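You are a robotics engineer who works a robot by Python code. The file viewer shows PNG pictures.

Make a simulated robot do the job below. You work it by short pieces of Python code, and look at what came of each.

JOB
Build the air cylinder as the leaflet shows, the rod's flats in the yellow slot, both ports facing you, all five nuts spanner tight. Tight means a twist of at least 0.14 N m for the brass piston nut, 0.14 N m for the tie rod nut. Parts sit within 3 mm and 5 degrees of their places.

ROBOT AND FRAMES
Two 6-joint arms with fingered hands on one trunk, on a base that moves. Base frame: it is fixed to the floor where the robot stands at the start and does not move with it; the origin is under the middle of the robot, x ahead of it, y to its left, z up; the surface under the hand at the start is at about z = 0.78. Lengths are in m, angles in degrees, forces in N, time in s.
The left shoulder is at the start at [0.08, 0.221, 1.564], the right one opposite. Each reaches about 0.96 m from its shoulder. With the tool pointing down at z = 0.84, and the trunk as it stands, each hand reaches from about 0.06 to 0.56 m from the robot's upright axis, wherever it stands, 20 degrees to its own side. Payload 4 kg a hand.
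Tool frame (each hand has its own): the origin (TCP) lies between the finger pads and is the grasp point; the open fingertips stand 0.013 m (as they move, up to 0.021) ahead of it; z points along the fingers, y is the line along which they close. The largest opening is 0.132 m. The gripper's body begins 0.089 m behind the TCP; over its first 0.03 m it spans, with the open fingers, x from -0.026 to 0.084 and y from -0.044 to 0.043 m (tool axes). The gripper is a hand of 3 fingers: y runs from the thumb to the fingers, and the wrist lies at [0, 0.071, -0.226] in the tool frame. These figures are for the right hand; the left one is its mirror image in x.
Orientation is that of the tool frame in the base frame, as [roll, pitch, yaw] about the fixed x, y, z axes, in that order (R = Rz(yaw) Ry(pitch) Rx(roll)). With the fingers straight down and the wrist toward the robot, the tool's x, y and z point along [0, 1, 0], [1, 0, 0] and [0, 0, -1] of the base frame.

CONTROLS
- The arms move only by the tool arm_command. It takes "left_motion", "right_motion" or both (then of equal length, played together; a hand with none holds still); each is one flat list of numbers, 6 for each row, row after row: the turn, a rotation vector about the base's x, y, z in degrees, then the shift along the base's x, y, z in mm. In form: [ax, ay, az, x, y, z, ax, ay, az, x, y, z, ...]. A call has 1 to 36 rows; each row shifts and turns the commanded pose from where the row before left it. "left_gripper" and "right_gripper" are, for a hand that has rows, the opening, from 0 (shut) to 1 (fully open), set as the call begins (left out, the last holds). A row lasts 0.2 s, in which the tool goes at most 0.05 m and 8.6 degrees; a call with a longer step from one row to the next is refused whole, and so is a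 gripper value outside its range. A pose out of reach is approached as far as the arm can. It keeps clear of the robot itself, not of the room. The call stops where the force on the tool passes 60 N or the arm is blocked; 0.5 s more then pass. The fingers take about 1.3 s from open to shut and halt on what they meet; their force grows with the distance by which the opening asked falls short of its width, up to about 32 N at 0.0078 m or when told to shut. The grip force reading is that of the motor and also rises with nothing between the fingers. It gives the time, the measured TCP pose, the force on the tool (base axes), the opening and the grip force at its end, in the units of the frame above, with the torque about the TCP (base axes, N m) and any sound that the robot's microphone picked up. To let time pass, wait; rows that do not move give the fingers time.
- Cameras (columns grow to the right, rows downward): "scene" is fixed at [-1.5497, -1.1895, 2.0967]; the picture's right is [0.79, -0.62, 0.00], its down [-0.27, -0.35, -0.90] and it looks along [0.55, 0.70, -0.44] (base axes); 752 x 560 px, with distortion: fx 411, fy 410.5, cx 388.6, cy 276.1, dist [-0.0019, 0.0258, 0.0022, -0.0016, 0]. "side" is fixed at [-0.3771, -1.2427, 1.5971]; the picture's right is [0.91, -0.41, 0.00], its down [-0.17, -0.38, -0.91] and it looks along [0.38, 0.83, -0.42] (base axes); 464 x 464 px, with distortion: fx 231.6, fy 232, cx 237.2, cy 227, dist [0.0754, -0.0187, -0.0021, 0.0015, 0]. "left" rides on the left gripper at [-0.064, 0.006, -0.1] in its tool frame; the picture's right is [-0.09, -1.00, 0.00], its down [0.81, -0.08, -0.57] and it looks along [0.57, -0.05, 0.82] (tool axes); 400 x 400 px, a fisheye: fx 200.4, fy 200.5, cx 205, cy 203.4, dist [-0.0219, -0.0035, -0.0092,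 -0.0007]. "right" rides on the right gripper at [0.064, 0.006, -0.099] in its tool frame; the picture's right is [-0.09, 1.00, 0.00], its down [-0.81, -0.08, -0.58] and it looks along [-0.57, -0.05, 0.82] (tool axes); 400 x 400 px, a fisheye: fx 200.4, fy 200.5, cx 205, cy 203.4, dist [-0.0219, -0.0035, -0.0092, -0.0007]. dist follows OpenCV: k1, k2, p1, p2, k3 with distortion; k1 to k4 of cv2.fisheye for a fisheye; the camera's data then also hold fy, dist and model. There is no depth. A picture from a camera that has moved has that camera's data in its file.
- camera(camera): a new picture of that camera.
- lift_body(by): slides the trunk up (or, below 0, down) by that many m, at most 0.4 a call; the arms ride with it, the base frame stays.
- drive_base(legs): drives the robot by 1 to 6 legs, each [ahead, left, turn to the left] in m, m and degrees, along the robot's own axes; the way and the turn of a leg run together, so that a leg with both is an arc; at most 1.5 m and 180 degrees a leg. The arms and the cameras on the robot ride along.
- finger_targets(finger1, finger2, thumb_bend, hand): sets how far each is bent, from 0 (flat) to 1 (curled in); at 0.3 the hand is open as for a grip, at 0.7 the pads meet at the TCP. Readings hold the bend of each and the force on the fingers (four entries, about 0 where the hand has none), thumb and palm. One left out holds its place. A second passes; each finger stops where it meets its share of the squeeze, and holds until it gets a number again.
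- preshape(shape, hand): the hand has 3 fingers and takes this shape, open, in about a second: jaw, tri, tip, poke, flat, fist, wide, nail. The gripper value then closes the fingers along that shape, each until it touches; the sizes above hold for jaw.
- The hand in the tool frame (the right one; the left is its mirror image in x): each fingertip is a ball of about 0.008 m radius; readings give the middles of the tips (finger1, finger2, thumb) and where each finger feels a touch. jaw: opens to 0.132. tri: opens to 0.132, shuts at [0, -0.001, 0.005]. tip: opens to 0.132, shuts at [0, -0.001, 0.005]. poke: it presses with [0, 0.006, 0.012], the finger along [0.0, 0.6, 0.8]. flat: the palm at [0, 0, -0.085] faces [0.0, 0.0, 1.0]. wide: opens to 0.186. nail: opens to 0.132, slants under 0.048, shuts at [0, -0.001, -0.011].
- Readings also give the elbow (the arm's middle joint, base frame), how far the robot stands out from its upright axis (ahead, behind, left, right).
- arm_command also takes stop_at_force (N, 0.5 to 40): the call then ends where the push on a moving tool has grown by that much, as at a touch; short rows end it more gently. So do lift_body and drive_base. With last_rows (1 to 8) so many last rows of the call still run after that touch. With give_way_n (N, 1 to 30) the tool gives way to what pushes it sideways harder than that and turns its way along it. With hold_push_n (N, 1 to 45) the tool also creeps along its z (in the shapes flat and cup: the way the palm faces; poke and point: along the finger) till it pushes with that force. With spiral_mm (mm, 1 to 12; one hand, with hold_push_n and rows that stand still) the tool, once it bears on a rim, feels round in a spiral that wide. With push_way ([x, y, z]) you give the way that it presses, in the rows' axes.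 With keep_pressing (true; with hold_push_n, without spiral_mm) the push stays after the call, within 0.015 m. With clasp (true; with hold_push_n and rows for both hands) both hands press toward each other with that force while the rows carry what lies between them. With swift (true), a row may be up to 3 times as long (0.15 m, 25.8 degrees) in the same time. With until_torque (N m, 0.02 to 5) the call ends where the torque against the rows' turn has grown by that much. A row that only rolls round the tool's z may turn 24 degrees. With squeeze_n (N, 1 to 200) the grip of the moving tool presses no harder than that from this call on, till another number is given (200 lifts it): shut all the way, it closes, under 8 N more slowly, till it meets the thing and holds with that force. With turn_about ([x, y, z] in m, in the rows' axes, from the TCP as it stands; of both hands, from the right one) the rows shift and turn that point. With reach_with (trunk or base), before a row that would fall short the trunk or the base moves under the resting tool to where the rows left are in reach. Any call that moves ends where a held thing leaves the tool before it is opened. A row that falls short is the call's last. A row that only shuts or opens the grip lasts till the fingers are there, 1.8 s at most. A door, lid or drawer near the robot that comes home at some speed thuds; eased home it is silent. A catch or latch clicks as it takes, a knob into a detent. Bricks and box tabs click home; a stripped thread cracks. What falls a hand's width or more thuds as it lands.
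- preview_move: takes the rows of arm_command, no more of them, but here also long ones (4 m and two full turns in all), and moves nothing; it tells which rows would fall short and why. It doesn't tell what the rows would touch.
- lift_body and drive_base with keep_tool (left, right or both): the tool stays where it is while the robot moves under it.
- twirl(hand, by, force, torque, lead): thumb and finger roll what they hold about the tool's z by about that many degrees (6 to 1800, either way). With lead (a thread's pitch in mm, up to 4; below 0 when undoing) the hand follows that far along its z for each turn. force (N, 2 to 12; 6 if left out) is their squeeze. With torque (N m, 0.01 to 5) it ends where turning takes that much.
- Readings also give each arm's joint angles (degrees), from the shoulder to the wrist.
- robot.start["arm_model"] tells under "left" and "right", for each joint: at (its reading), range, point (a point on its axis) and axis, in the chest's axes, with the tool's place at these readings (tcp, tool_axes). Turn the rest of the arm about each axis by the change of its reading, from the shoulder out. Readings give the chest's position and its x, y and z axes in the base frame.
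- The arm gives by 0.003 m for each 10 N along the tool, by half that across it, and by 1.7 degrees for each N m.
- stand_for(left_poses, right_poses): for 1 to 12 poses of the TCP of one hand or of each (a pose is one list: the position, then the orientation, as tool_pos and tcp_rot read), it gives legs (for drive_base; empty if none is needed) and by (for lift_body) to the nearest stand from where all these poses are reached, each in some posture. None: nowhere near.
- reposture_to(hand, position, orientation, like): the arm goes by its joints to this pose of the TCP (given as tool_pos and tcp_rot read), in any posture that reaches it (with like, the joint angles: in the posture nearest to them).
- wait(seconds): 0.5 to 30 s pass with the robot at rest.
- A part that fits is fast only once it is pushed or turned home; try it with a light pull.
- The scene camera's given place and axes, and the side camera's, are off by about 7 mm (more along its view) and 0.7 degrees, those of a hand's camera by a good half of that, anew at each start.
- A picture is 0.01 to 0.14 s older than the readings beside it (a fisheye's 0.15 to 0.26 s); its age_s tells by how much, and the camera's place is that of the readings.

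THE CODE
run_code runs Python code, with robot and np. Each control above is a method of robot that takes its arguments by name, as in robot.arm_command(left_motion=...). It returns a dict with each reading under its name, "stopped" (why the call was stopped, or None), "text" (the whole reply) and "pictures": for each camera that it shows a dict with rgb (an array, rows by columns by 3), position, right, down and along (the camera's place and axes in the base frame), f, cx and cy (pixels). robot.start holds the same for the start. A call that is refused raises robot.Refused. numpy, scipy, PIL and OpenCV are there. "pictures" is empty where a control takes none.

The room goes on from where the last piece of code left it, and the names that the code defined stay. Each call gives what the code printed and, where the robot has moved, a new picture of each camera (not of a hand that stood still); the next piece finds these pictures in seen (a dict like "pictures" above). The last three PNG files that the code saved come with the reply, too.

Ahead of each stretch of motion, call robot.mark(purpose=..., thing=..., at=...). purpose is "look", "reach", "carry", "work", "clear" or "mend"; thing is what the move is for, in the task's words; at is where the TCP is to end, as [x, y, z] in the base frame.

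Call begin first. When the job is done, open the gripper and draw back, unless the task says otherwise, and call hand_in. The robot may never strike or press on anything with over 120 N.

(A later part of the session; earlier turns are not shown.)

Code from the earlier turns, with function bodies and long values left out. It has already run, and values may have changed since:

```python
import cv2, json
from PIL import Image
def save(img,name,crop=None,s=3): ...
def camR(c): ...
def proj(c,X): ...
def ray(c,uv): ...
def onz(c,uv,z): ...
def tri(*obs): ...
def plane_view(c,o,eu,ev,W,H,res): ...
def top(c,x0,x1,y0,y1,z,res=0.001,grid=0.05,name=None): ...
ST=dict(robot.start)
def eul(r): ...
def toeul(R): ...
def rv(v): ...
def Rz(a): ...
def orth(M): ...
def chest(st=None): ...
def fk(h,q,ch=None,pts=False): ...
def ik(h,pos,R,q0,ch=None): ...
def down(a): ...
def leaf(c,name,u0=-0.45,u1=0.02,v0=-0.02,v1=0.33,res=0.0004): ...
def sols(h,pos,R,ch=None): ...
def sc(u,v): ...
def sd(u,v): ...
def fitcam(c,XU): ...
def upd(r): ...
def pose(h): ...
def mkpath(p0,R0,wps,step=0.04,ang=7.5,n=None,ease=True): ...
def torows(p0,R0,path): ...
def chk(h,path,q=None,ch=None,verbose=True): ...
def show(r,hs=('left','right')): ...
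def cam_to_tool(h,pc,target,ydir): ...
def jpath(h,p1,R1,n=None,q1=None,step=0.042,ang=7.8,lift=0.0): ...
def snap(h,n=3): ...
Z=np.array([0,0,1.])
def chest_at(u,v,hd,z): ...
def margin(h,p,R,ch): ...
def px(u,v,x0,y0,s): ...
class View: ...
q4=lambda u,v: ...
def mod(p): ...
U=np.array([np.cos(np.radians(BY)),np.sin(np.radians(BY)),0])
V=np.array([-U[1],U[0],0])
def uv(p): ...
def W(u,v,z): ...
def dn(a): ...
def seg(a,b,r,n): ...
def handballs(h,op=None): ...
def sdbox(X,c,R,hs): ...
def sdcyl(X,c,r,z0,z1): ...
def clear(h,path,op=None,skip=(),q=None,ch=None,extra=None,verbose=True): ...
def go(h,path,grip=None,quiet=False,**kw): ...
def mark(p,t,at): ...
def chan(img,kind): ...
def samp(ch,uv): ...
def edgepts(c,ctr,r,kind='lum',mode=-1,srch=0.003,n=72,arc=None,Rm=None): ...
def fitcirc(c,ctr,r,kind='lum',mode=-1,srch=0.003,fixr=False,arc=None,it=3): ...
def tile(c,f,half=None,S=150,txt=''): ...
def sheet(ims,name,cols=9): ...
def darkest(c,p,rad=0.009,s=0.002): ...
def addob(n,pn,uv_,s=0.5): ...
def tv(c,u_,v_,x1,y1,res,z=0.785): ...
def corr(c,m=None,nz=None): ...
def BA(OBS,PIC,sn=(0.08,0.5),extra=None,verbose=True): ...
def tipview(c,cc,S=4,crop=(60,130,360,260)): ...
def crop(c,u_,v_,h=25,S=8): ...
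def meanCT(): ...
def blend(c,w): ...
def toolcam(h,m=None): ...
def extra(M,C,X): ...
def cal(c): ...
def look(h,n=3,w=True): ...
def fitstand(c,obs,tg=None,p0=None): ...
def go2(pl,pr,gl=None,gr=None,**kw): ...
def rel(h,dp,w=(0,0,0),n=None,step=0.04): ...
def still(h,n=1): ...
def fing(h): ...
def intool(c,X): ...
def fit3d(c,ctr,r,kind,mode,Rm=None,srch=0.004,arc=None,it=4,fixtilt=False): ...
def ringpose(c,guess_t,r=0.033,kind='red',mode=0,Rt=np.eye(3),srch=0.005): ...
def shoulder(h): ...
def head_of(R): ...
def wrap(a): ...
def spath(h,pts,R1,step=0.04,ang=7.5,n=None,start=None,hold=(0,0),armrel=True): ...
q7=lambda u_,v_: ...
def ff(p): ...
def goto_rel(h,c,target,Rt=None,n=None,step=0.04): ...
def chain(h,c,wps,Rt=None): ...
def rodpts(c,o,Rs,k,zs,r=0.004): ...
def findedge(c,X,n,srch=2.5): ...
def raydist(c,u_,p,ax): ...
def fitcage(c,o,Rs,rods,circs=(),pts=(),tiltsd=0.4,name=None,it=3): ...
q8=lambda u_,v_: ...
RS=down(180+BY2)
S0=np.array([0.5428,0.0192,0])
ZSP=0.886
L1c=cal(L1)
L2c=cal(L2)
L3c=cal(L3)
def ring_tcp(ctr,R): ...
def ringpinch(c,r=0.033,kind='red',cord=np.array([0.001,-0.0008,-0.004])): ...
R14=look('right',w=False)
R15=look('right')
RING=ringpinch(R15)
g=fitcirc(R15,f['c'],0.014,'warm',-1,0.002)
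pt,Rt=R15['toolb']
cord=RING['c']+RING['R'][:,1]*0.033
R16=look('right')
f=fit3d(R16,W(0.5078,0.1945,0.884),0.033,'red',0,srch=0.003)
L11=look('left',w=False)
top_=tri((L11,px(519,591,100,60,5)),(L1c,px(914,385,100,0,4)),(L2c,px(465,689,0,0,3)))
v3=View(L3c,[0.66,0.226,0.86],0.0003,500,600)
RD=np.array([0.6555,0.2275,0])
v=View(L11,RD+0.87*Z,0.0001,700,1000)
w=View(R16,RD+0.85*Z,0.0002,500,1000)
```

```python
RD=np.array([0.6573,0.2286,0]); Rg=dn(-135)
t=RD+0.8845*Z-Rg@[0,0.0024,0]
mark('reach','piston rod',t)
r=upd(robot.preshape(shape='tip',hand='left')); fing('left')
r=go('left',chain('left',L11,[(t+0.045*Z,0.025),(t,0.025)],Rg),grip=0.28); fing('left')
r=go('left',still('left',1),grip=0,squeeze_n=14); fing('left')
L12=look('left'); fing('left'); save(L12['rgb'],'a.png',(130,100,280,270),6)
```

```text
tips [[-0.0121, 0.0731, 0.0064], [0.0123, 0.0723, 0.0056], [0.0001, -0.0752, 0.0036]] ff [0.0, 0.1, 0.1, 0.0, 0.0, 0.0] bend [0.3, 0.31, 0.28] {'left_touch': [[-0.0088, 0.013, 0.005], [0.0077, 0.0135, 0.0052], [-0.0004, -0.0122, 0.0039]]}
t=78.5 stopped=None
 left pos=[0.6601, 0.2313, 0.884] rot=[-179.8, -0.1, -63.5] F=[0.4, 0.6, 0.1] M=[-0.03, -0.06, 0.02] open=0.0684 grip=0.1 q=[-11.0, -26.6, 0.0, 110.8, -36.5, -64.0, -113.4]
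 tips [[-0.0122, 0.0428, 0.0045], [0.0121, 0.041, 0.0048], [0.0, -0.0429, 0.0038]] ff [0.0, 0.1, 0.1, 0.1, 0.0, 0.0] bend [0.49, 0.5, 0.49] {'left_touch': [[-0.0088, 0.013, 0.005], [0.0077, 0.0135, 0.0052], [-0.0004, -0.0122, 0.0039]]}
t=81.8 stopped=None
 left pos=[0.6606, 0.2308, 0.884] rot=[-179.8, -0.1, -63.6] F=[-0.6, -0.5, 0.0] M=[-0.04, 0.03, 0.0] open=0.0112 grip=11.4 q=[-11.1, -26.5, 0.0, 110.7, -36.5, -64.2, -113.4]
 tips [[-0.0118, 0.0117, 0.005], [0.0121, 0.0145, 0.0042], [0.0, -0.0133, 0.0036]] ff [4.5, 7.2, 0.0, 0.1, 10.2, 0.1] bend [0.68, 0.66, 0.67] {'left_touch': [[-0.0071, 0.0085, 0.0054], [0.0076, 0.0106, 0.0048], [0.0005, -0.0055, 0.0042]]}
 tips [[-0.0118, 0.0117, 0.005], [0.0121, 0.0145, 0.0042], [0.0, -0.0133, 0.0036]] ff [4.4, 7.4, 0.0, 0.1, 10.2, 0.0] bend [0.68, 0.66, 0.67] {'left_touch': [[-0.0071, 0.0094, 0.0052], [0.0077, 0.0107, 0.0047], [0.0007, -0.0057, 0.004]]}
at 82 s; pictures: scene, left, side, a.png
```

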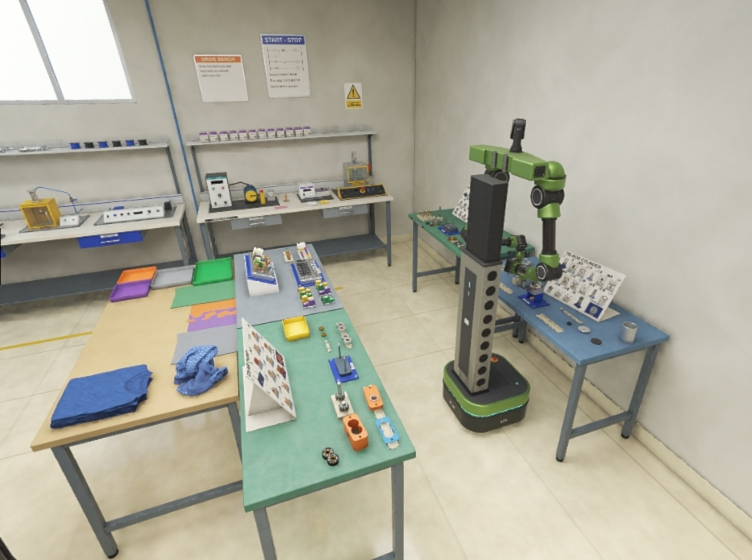

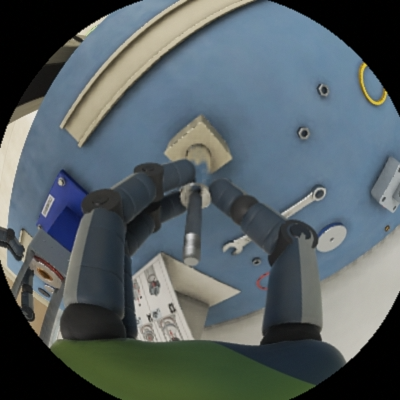

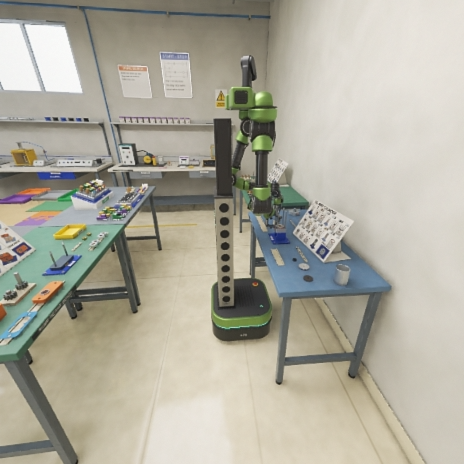

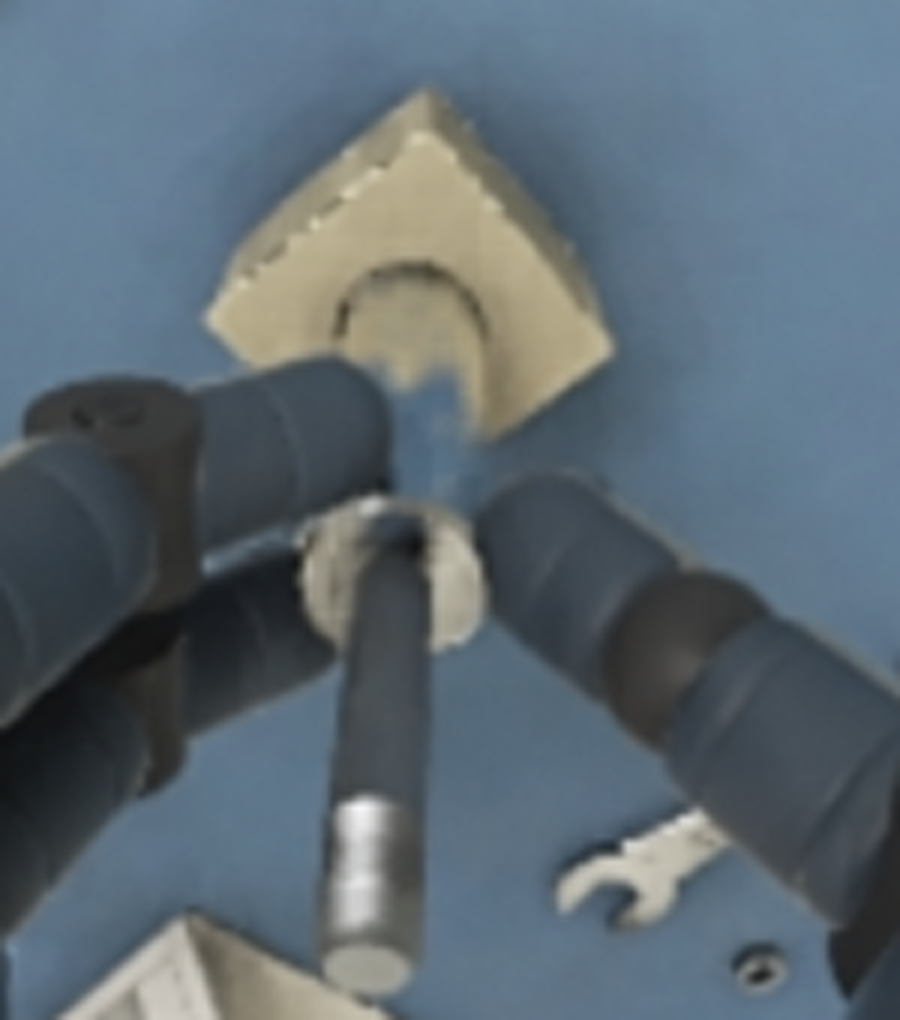

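```python
mark('carry','piston rod',pose('left')[0]+0.06*Z)
r=go('left',rel('left',[0,0,0.06],n=4)); fing('left')
L13=look('left',n=6); R17=look('right',n=6,w=False); print(ST.get('left_mean force'))
v=View(L13,RD+0.85*Z,0.00007,600,900); w=View(R17,RD+0.86*Z,0.0001,600,900)
Image.fromarray(np.hstack([v.im,w.im])).save('a.png')
```

```text
t=83.6 stopped=None
 left pos=[0.6595, 0.231, 0.9443] rot=[-179.8, -0.1, -63.5] F=[-0.3, 0.5, -3.1] M=[0.03, -0.02, 0.03] open=0.0106 grip=13.7 q=[-11.0, -27.7, 0.0, 121.7, -34.3, -72.0, -119.4]
 tips [[-0.0118, 0.0117, 0.005], [0.0121, 0.0145, 0.0042], [0.0001, -0.0127, 0.0038]] ff [5.3, 8.4, 0.0, 0.1, 11.9, 0.0] bend [0.68, 0.66, 0.67] {'left_touch': [[-0.0072, 0.0091, 0.0048], [0.0077, 0.0109, 0.005], [0.0012, -0.0058, 0.0044]]}
[-0.39, 0.23, -2.33]
at 84 s; pictures: scene, left, side, a.png
```

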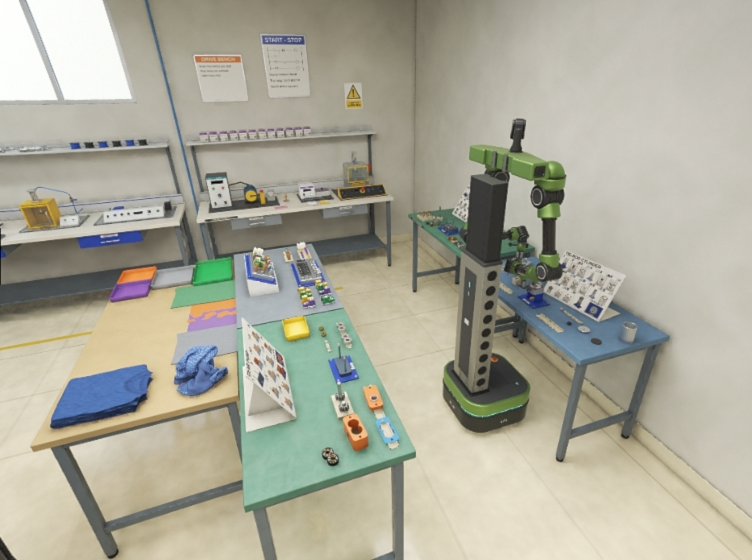

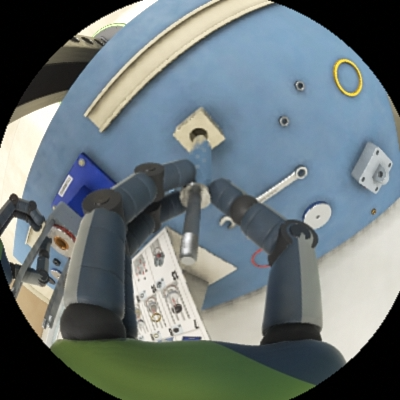

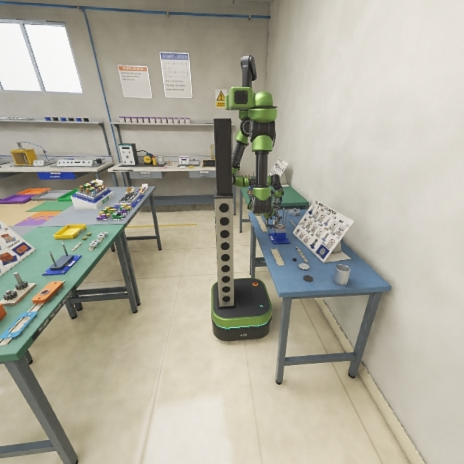

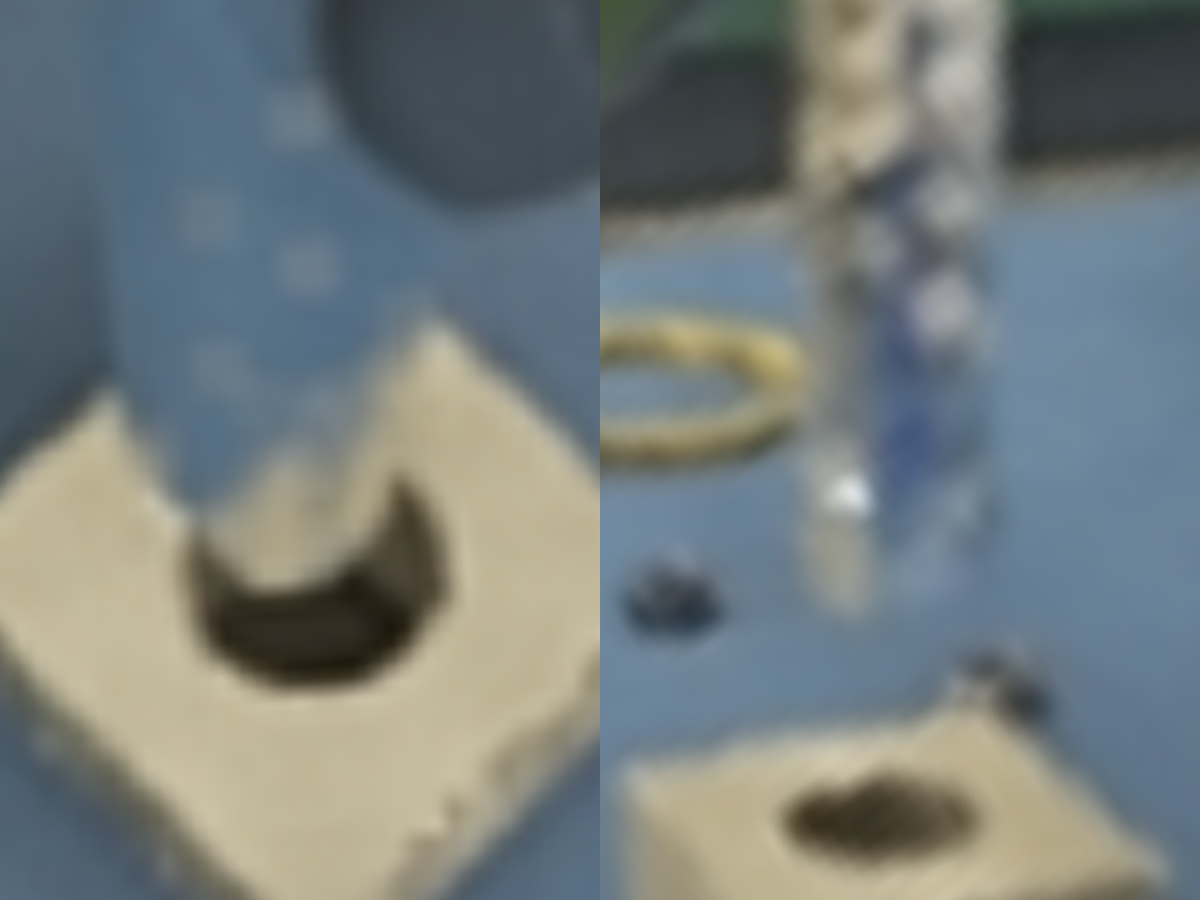

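```python
def topb(c,ctr,half,S=600,z=None):
    "bench-aligned top view: U up, V left"
    res=2*half/S; ctr=np.array(ctr,float)
    return plane_view(c,ctr+half*U+half*V,-V,-U,S,S,res).copy(),res
pt,Rt=L13['toolb']
v=View(L13,RD+0.945*Z,0.00006,600,600); 
f=fitcirc(L13,RD+0.944*Z,0.0092,'R',-1,0.002); print(f['c'],f['r']*2,intool(L13,f['c']))
v.circ(f['c'],f['r'],n=24)
im,res=topb(L13,RD+0.842*Z,0.018)
g=cv2.cvtColor(im,cv2.COLOR_RGB2GRAY); 
for t in np.linspace(0,6.28,36): cv2.circle(im,(int(300+0.01/res*np.cos(t)),int(300+0.01/res*np.sin(t))),2,(0,255,0),-1)
u0=proj(L13,RD+0.845*Z); u1=proj(R17,RD+0.85*Z)
def near(c,u0,h=15,S=20):
    x,y=int(u0[0]),int(u0[1]); return cv2.resize(np.ascontiguousarray(c['rgb'][y-h:y+h,x-h:x+h]),None,fx=S,fy=S,interpolation=cv2.INTER_LANCZOS4)
sheet([v.im,im,near(L13,u0),near(R17,u1)],'a.png',2)
```

```text
[0.6584 0.2265 0.944 ] 0.019595575377328877 [0.0029 0.0028 0.0008]
at 84 s; pictures: a.png
```

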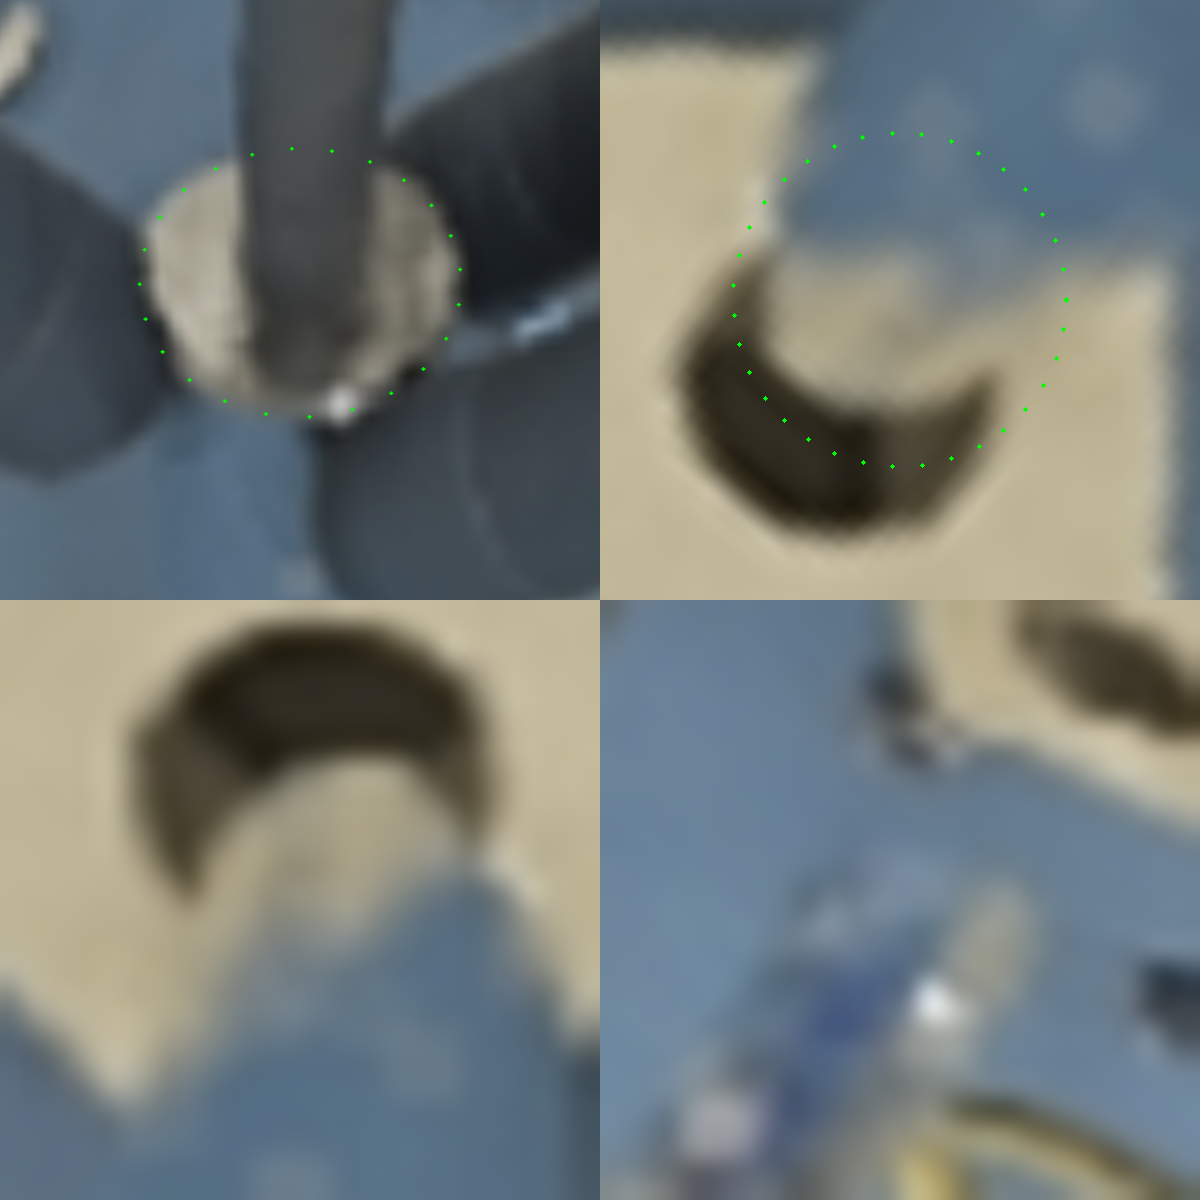

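```python
mark('look','flats of the piston rod',pose('left')[0]+0.045*Z)
r=go('left',rel('left',[0,0,0.045],n=3))
R18=look('right',n=8); L14=look('left',n=4,w=False)
w=View(R18,RD+0.905*Z,0.0001,600,900); v=View(L14,RD+0.895*Z,0.00007,600,900)
Image.fromarray(np.hstack([v.im,w.im])).save('a.png')
```

```text
t=85.2 stopped=None
 left pos=[0.6589, 0.2318, 0.9898] rot=[-179.8, -0.2, -63.5] F=[0.2, 0.3, -2.2] M=[-0.04, -0.02, 0.01] open=0.0106 grip=14.2 q=[-11.1, -27.7, 0.0, 129.0, -33.2, -78.2, -123.6]
at 86 s; pictures: scene, left, side, a.png
```

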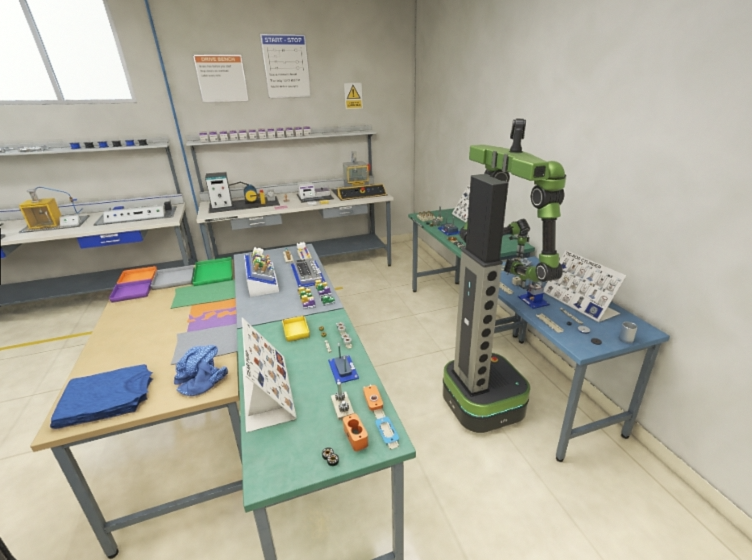

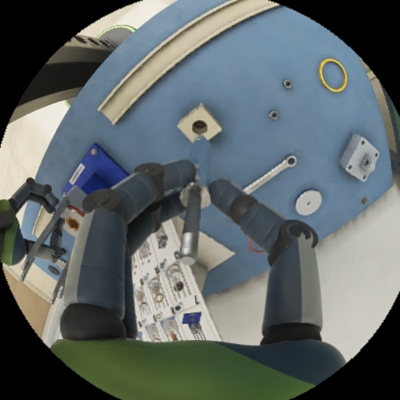

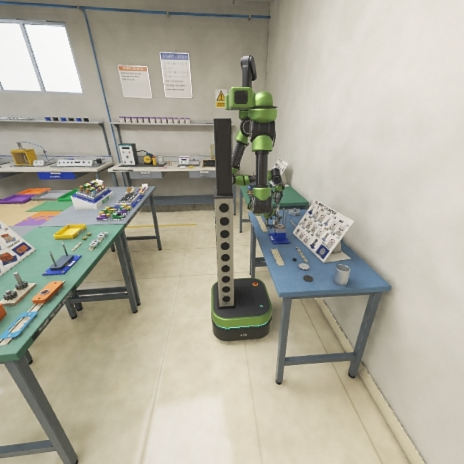

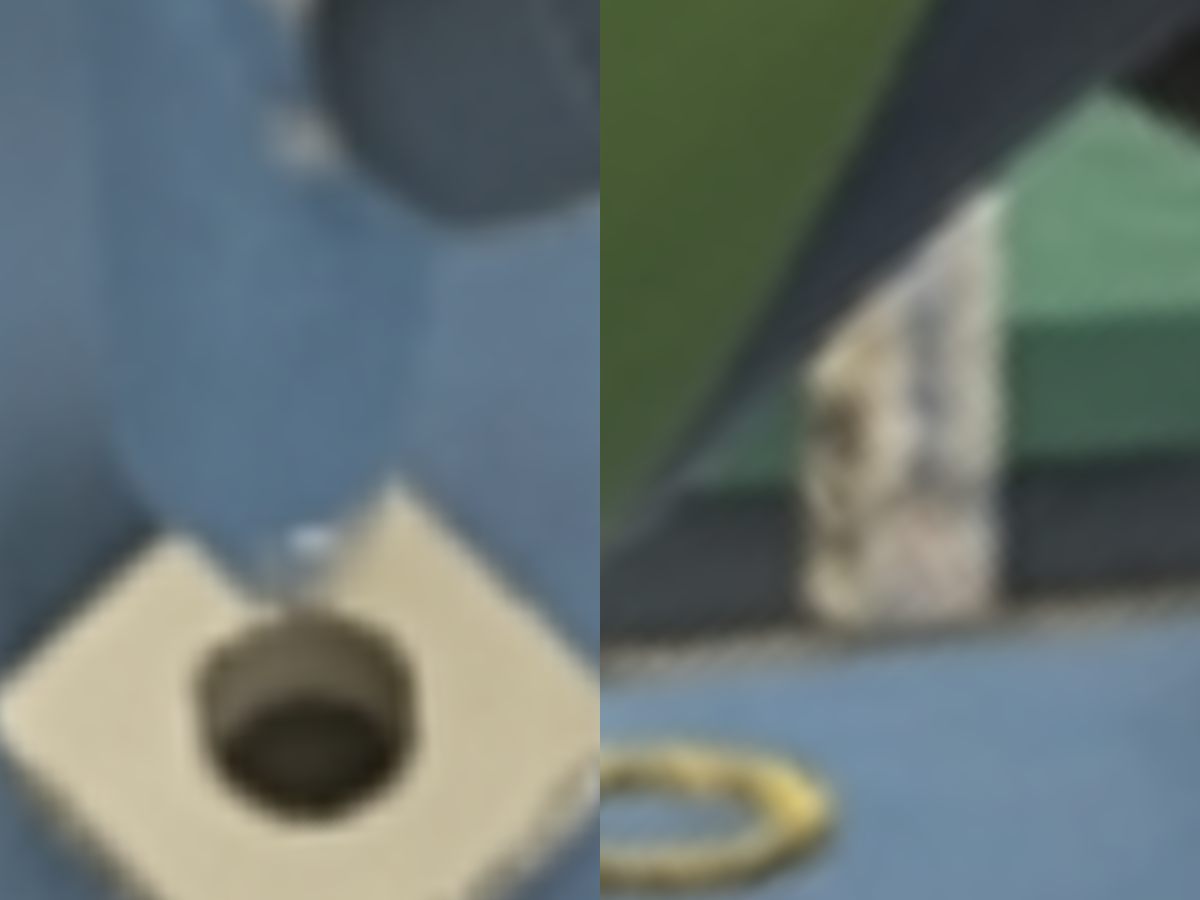

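```python
pg,Rg_=L12['toolb']; print('rod in tool by world',Rg_.T@(RD+0.884*Z-pg))
for c,z in((L12,0.884),(L14,0.989)):
    pt,Rt=c['toolb']; f=fitcirc(c,pt+Rt@[0.002,0.0025,0.0],0.0095,'R',-1,0.0015); print(intool(c,f['c']),f['r']*2)
f=fitcirc(L14,RD+0.82*Z,0.011,'R',1,0.003); print('hole',f['c'],f['r']*2)
RODT=np.array([0.0018,0.0029,0.0])
p,R=pose('left'); R1_=Rz(20)@R; p1=p+R@RODT-R1_@RODT
mark('carry','piston rod',p1-0.105*Z)
r=go('left',mkpath(p,R,[(p1,R1_)]))
R19=look('right',n=8); L15=look('left',n=4,w=False)
w=View(R18,RD+0.897*Z,0.00006,600,600); w2=View(R19,RD+0.897*Z,0.00006,600,600)
f=fitcirc(L15,RD+0.82*Z,0.011,'R',1,0.003); print('hole',f['c'],f['r']*2,L15['toolb'][0]+L15['toolb'][1]@RODT)
Image.fromarray(np.hstack([w.im,w2.im])).save('a.png'); print(uv(R19['position']))
```

```text
rod in tool by world [0.0007 0.0028 0.0001]
[0.0024 0.0025 0.    ] 0.0196945403002291
[ 0.0032  0.003  -0.    ] 0.018522979984066015
hole [0.6561 0.2291 0.82  ] 0.020637441774230592
t=86.7 stopped=None
 left pos=[0.6592, 0.231, 0.9903] rot=[-179.8, -0.3, -43.8] F=[0.0, -1.3, -2.2] M=[0.0, -0.01, 0.01] open=0.0098 grip=14.2 q=[-13.9, -24.0, 0.0, 126.8, -39.3, -92.4, -106.6]
hole [0.657  0.2278 0.82  ] 0.02039346048459705 [0.6583 0.2267 0.9904]
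[0.4243 0.1312 0.9782]
at 87 s; pictures: scene, left, side, a.png
```

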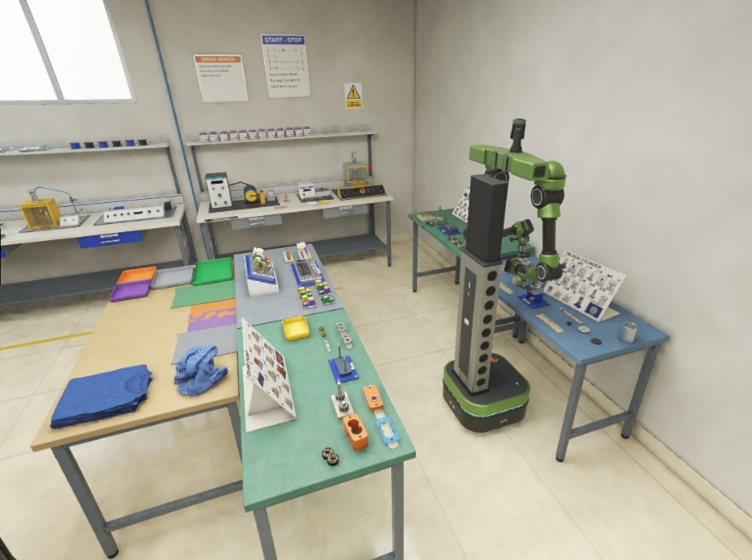

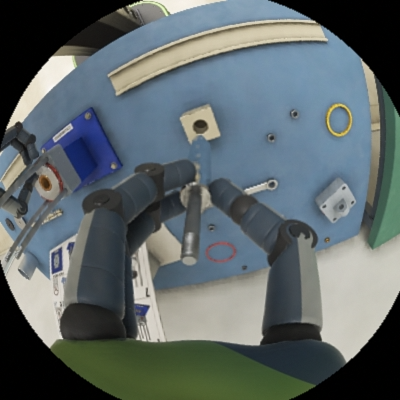

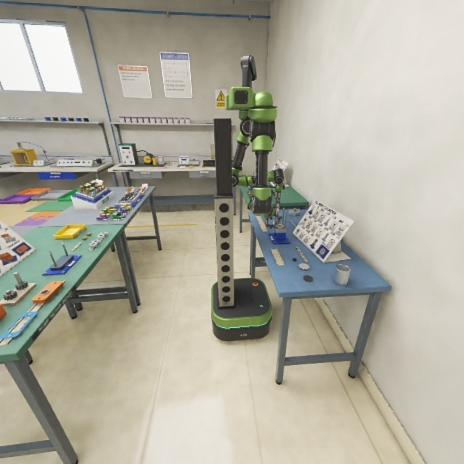

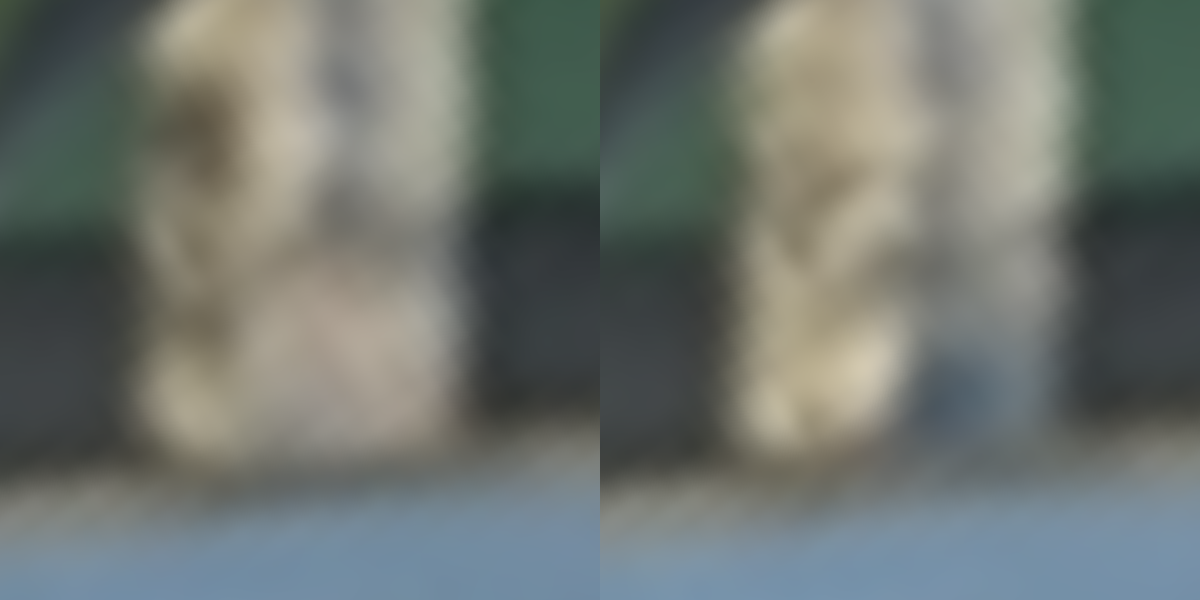

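```python
p,R=pose('left'); d=np.array([-0.0007,0.0006,0])
mark('carry','piston rod',p+d-0.106*Z)
r=go('left',mkpath(p,R,[(p+d-0.055*Z,R,0.03)]),quiet=True)
p,R=pose('left')
r=go('left',mkpath(p,R,[(p-0.016*Z,R,0.003),(p-0.046*Z,R,0.005),(p-0.053*Z,R,0.002)]),stop_at_force=2.0); fing('left')
L16=look('left'); print(ST.get('left_mean force')); save(L16['rgb'],'a.png',(130,100,280,270),6)
```

```text
t=91.8 stopped=stopped in row 16 (left hand): the force on the tool changed by as much as was asked; the commanded pose now lies on the row's line, as far along as the tool got
 left pos=[0.6574, 0.2326, 0.8848] rot=[-179.8, -0.2, -43.9] F=[-0.3, -0.1, -1.6] M=[-0.01, 0.02, 0.01] open=0.0099 grip=13.8 q=[-13.6, -23.5, 0.0, 108.9, -40.1, -78.8, -95.7]
['clock: 91.8', "left joints allow a turn about the tool's z of: [50.0, -60.0]", "stopped in row 16 (left hand): the force on the tool changed by as much as was asked; the commanded pose now lies on the row's line, as far along as the tool got"]
 tips [[-0.0118, 0.0117, 0.005], [0.0121, 0.0145, 0.0042], [0.0, -0.0129, 0.0039]] ff [5.0, 10.1, 0.0, 0.1, 13.1, 0.0] bend [0.68, 0.66, 0.67] {'left_touch': [[-0.0066, 0.0092, 0.0054], [0.0089, 0.0105, 0.0054], [0.0007, -0.0076, 0.004]]}
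[-0.16, -0.06, -1.4]
at 92 s; pictures: scene, left, side, a.png
```

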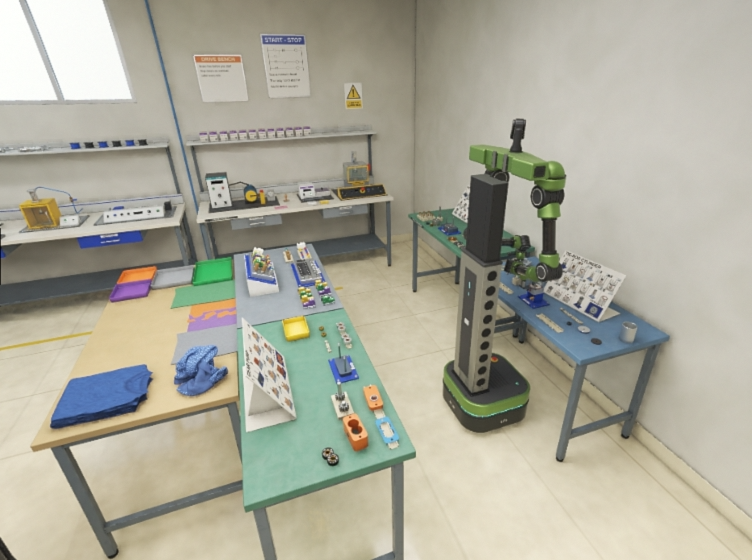

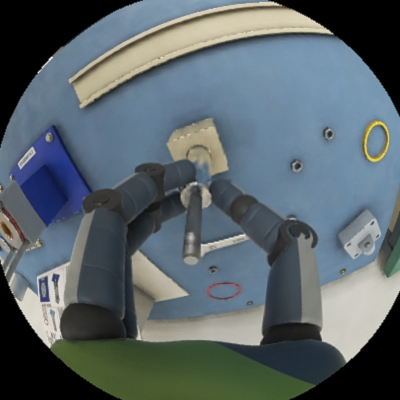

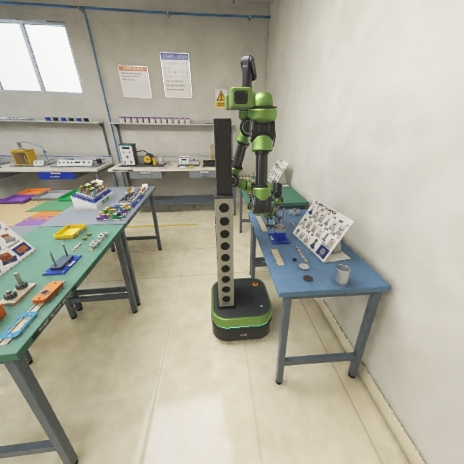

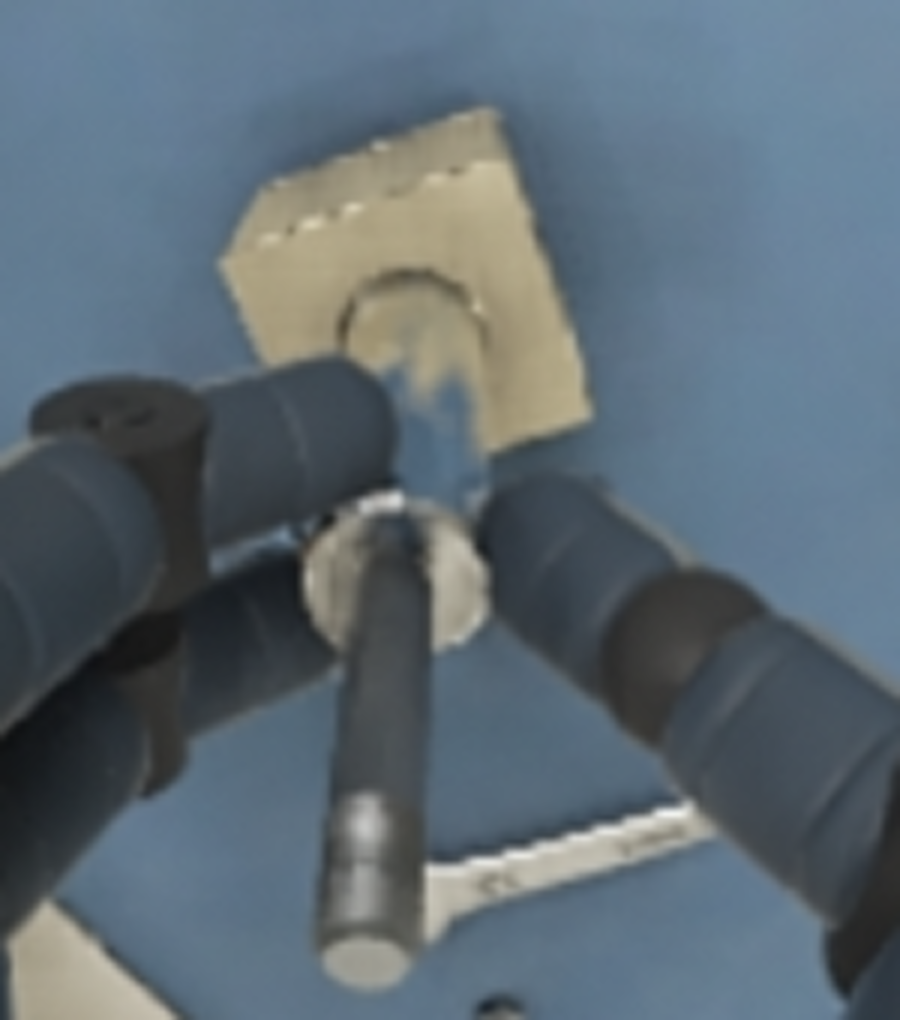

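```python
p,R=pose('left'); R1_=Rz(-45)@R; p1=p+R@np.array([0.0013,0.0031,0])-R1_@np.array([0.0,0.003,0])+0.002*Z
pl=still('left',4)+mkpath(p,R,[(p1,R1_)],ang=6)
chk('left',pl)
BP=np.array([0.4695,-0.2642,0]); 
p,R=pose('right'); up=mkpath(p,R,[(np.r_[p[:2],1.04],R,0.022)])
pr2=spath('right',[W(0.50,0.09,1.04),W(0.53,-0.04,0.95),BP+0.835*Z],dn(125),start=up[-1])
clear('right',pr2,op=0.015,q=chk('right',up)[0])
mark('reach','piston rod',p1)
r=go2(pl,up+pr2,gl=0.25)
if r:
    r=go('left',still('left',1),grip=0,squeeze_n=14); fing('left')
    r=upd(robot.preshape(shape='jaw',hand='right'))
    L17=look('left'); R20=look('right',w=False); fing('left'); save(L17['rgb'],'a.png',(130,100,280,270),6)
```

```text
left rows 12 worst 0.0 maxjump 9 end [  -4  -29    0  113  -20  -48 -147]
right rows 8 worst 0.0 maxjump 4 end [ -86  -25    0  126  -67  -91 -102]
right 11 rows; ikerr 0.0 jump 13 margin 10 [   5  -26    0  102  -37  -54 -114] {'table': (0.037, 10), 'cage': (0.003, 0)}
t=96.6 stopped=None
 left pos=[0.6613, 0.2288, 0.8858] rot=[-179.9, -0.1, -88.3] F=[0.7, -0.4, 0.4] M=[0.01, -0.01, 0.02] open=0.0334 grip=0.2 q=[-4.6, -29.3, 0.0, 112.8, -21.3, -48.1, -145.7]
 right pos=[0.4679, -0.2645, 0.8341] rot=[180.0, 0.2, -163.6] F=[-0.9, 0.0, 0.4] M=[-0.01, 0.0, -0.01] open=0.0151 grip=0.1 q=[6.6, -26.5, 0.0, 102.1, -36.9, -52.8, -114.8]
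t=98.3 stopped=None
 left pos=[0.6609, 0.2289, 0.8855] rot=[180.0, -0.1, -88.3] F=[-1.1, -0.2, -0.7] M=[0.0, 0.02, 0.03] open=0.0107 grip=10.0 q=[-4.6, -29.3, 0.0, 112.7, -21.3, -48.1, -145.7]
 tips [[-0.0121, 0.0152, 0.0051], [0.0111, 0.0112, 0.0047], [0.0002, -0.0138, 0.0041]] ff [6.0, 6.0, 0.1, 0.0, 9.9, 0.0] bend [0.66, 0.68, 0.67] {'left_touch': [[-0.0071, 0.01, 0.0049], [0.0072, 0.0083, 0.005], [-0.001, -0.0083, 0.0036]]}
 tips [[-0.0121, 0.0152, 0.0051], [0.0119, 0.0118, 0.0058], [0.0002, -0.0138, 0.0041]] ff [5.3, 5.7, 0.0, 0.0, 9.0, 0.1] bend [0.66, 0.68, 0.67] {'left_touch': [[-0.0079, 0.0099, 0.0049], [0.0075, 0.0076, 0.0057], [-0.0005, -0.0072, 0.0044]]}
at 100 s; pictures: scene, right, left, side, a.png
```

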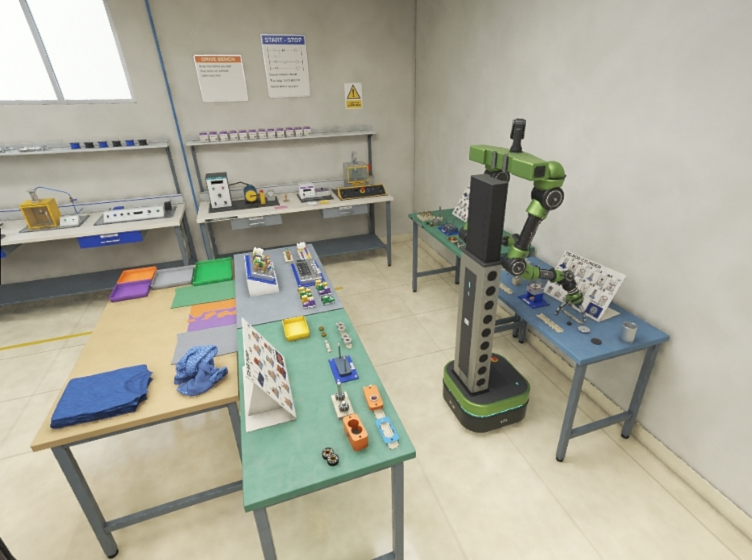

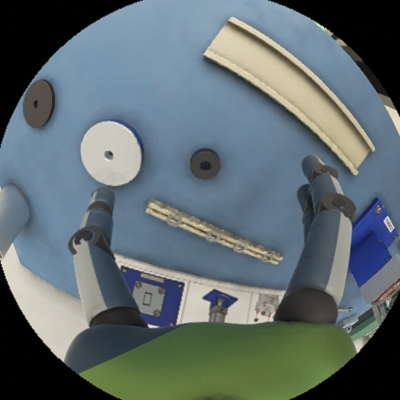

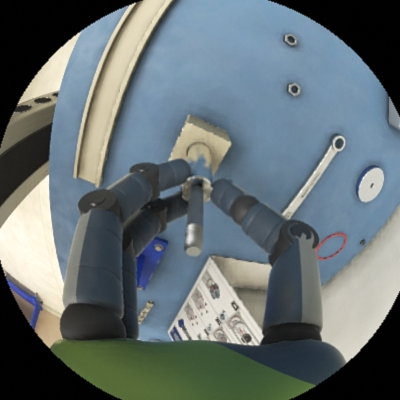

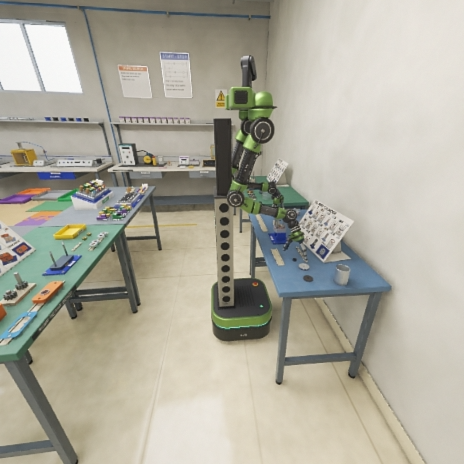

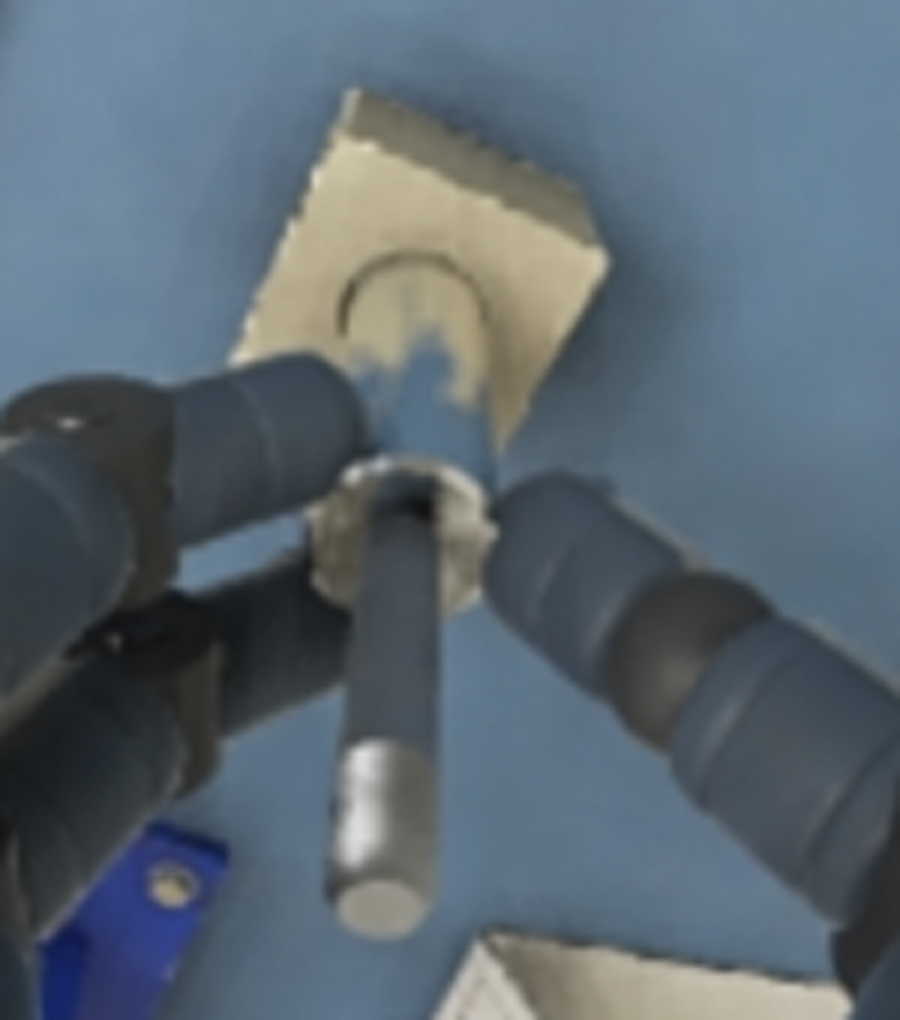

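```python
pt,Rt=L17['toolb']; 
for z in (0.0,0.002,0.003):
    f=fitcirc(L17,pt+Rt@[-0.001,0.0025,z],0.0095,'R',-1,0.0015); print(intool(L17,f['c']),f['r']*2)
f=fitcirc(L17,RD+0.82*Z,0.0105,'R',1,0.002,fixr=True,arc=[(30,150)]); print('hole',f['c'],intool(L17,f['c']))
RODT=np.array([-0.0013,0.0026,0.0])
p,R=pose('left'); up=mkpath(p,R,[(p+0.06*Z,R,0.02)])
t=S0-RS@RODT
path=up+spath('left',[W(0.525,0.37,1.02),W(0.511,0.27,1.04),t+1.04*Z],RS,start=up[-1],hold=(0,0.03),step=0.03)
res,_=clear('left',path,skip=('rod',)); print(np.array([uv(q) for q,R in path]))
mark('carry','piston rod',t+0.9*Z)
r=go('left',path)
L18=look('left',n=4); fing('left'); save(L18['rgb'],'a.png',(130,80,280,270),6)
```

```text
[-0.0019  0.0022 -0.    ] 0.019765940714250793
[-0.0007  0.0021  0.002 ] 0.02019160904856563
[-0.0011  0.0021  0.003 ] 0.01861076269575951
hole [0.6576 0.2289 0.82  ] [-0.0011  0.0029  0.0662]
left 13 rows; ikerr 0.0 jump 7 margin 9 [ -58  -15    0  129  -33  -90 -130] {'cage': (0.008, 11)}
[[0.5529 0.4287 0.9056]
 [0.5529 0.4287 0.9256]
 [0.5529 0.4287 0.9456]
 [0.5445 0.4172 0.9701]
 [0.5364 0.4024 0.9929]
 [0.5288 0.3832 1.0123]
 [0.5223 0.3586 1.0244]
 [0.5171 0.3318 1.0321]
 [0.5132 0.3042 1.0374]
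 [0.5111 0.276  1.0399]
 [0.5108 0.2476 1.04  ]
 [0.5106 0.2193 1.04  ]
 [0.5106 0.1909 1.04  ]]
t=103.0 stopped=None
 left pos=[0.5434, 0.0177, 1.0409] rot=[-179.8, 0.3, -109.2] F=[0.0, 0.4, -2.2] M=[0.01, 0.01, 0.0] open=0.0112 grip=14.1 q=[-59.1, -15.1, 0.0, 129.0, -33.5, -90.2, -128.8]
 tips [[-0.0121, 0.0152, 0.0051], [0.0116, 0.0109, 0.0045], [0.0002, -0.0128, 0.0032]] ff [7.8, 6.8, 0.1, 0.0, 11.9, 0.0] bend [0.66, 0.68, 0.67] {'left_touch': [[-0.008, 0.0104, 0.0055], [0.007, 0.0078, 0.0049], [-0.0006, -0.0069, 0.0043]]}
at 103 s; pictures: scene, left, side, a.png
```

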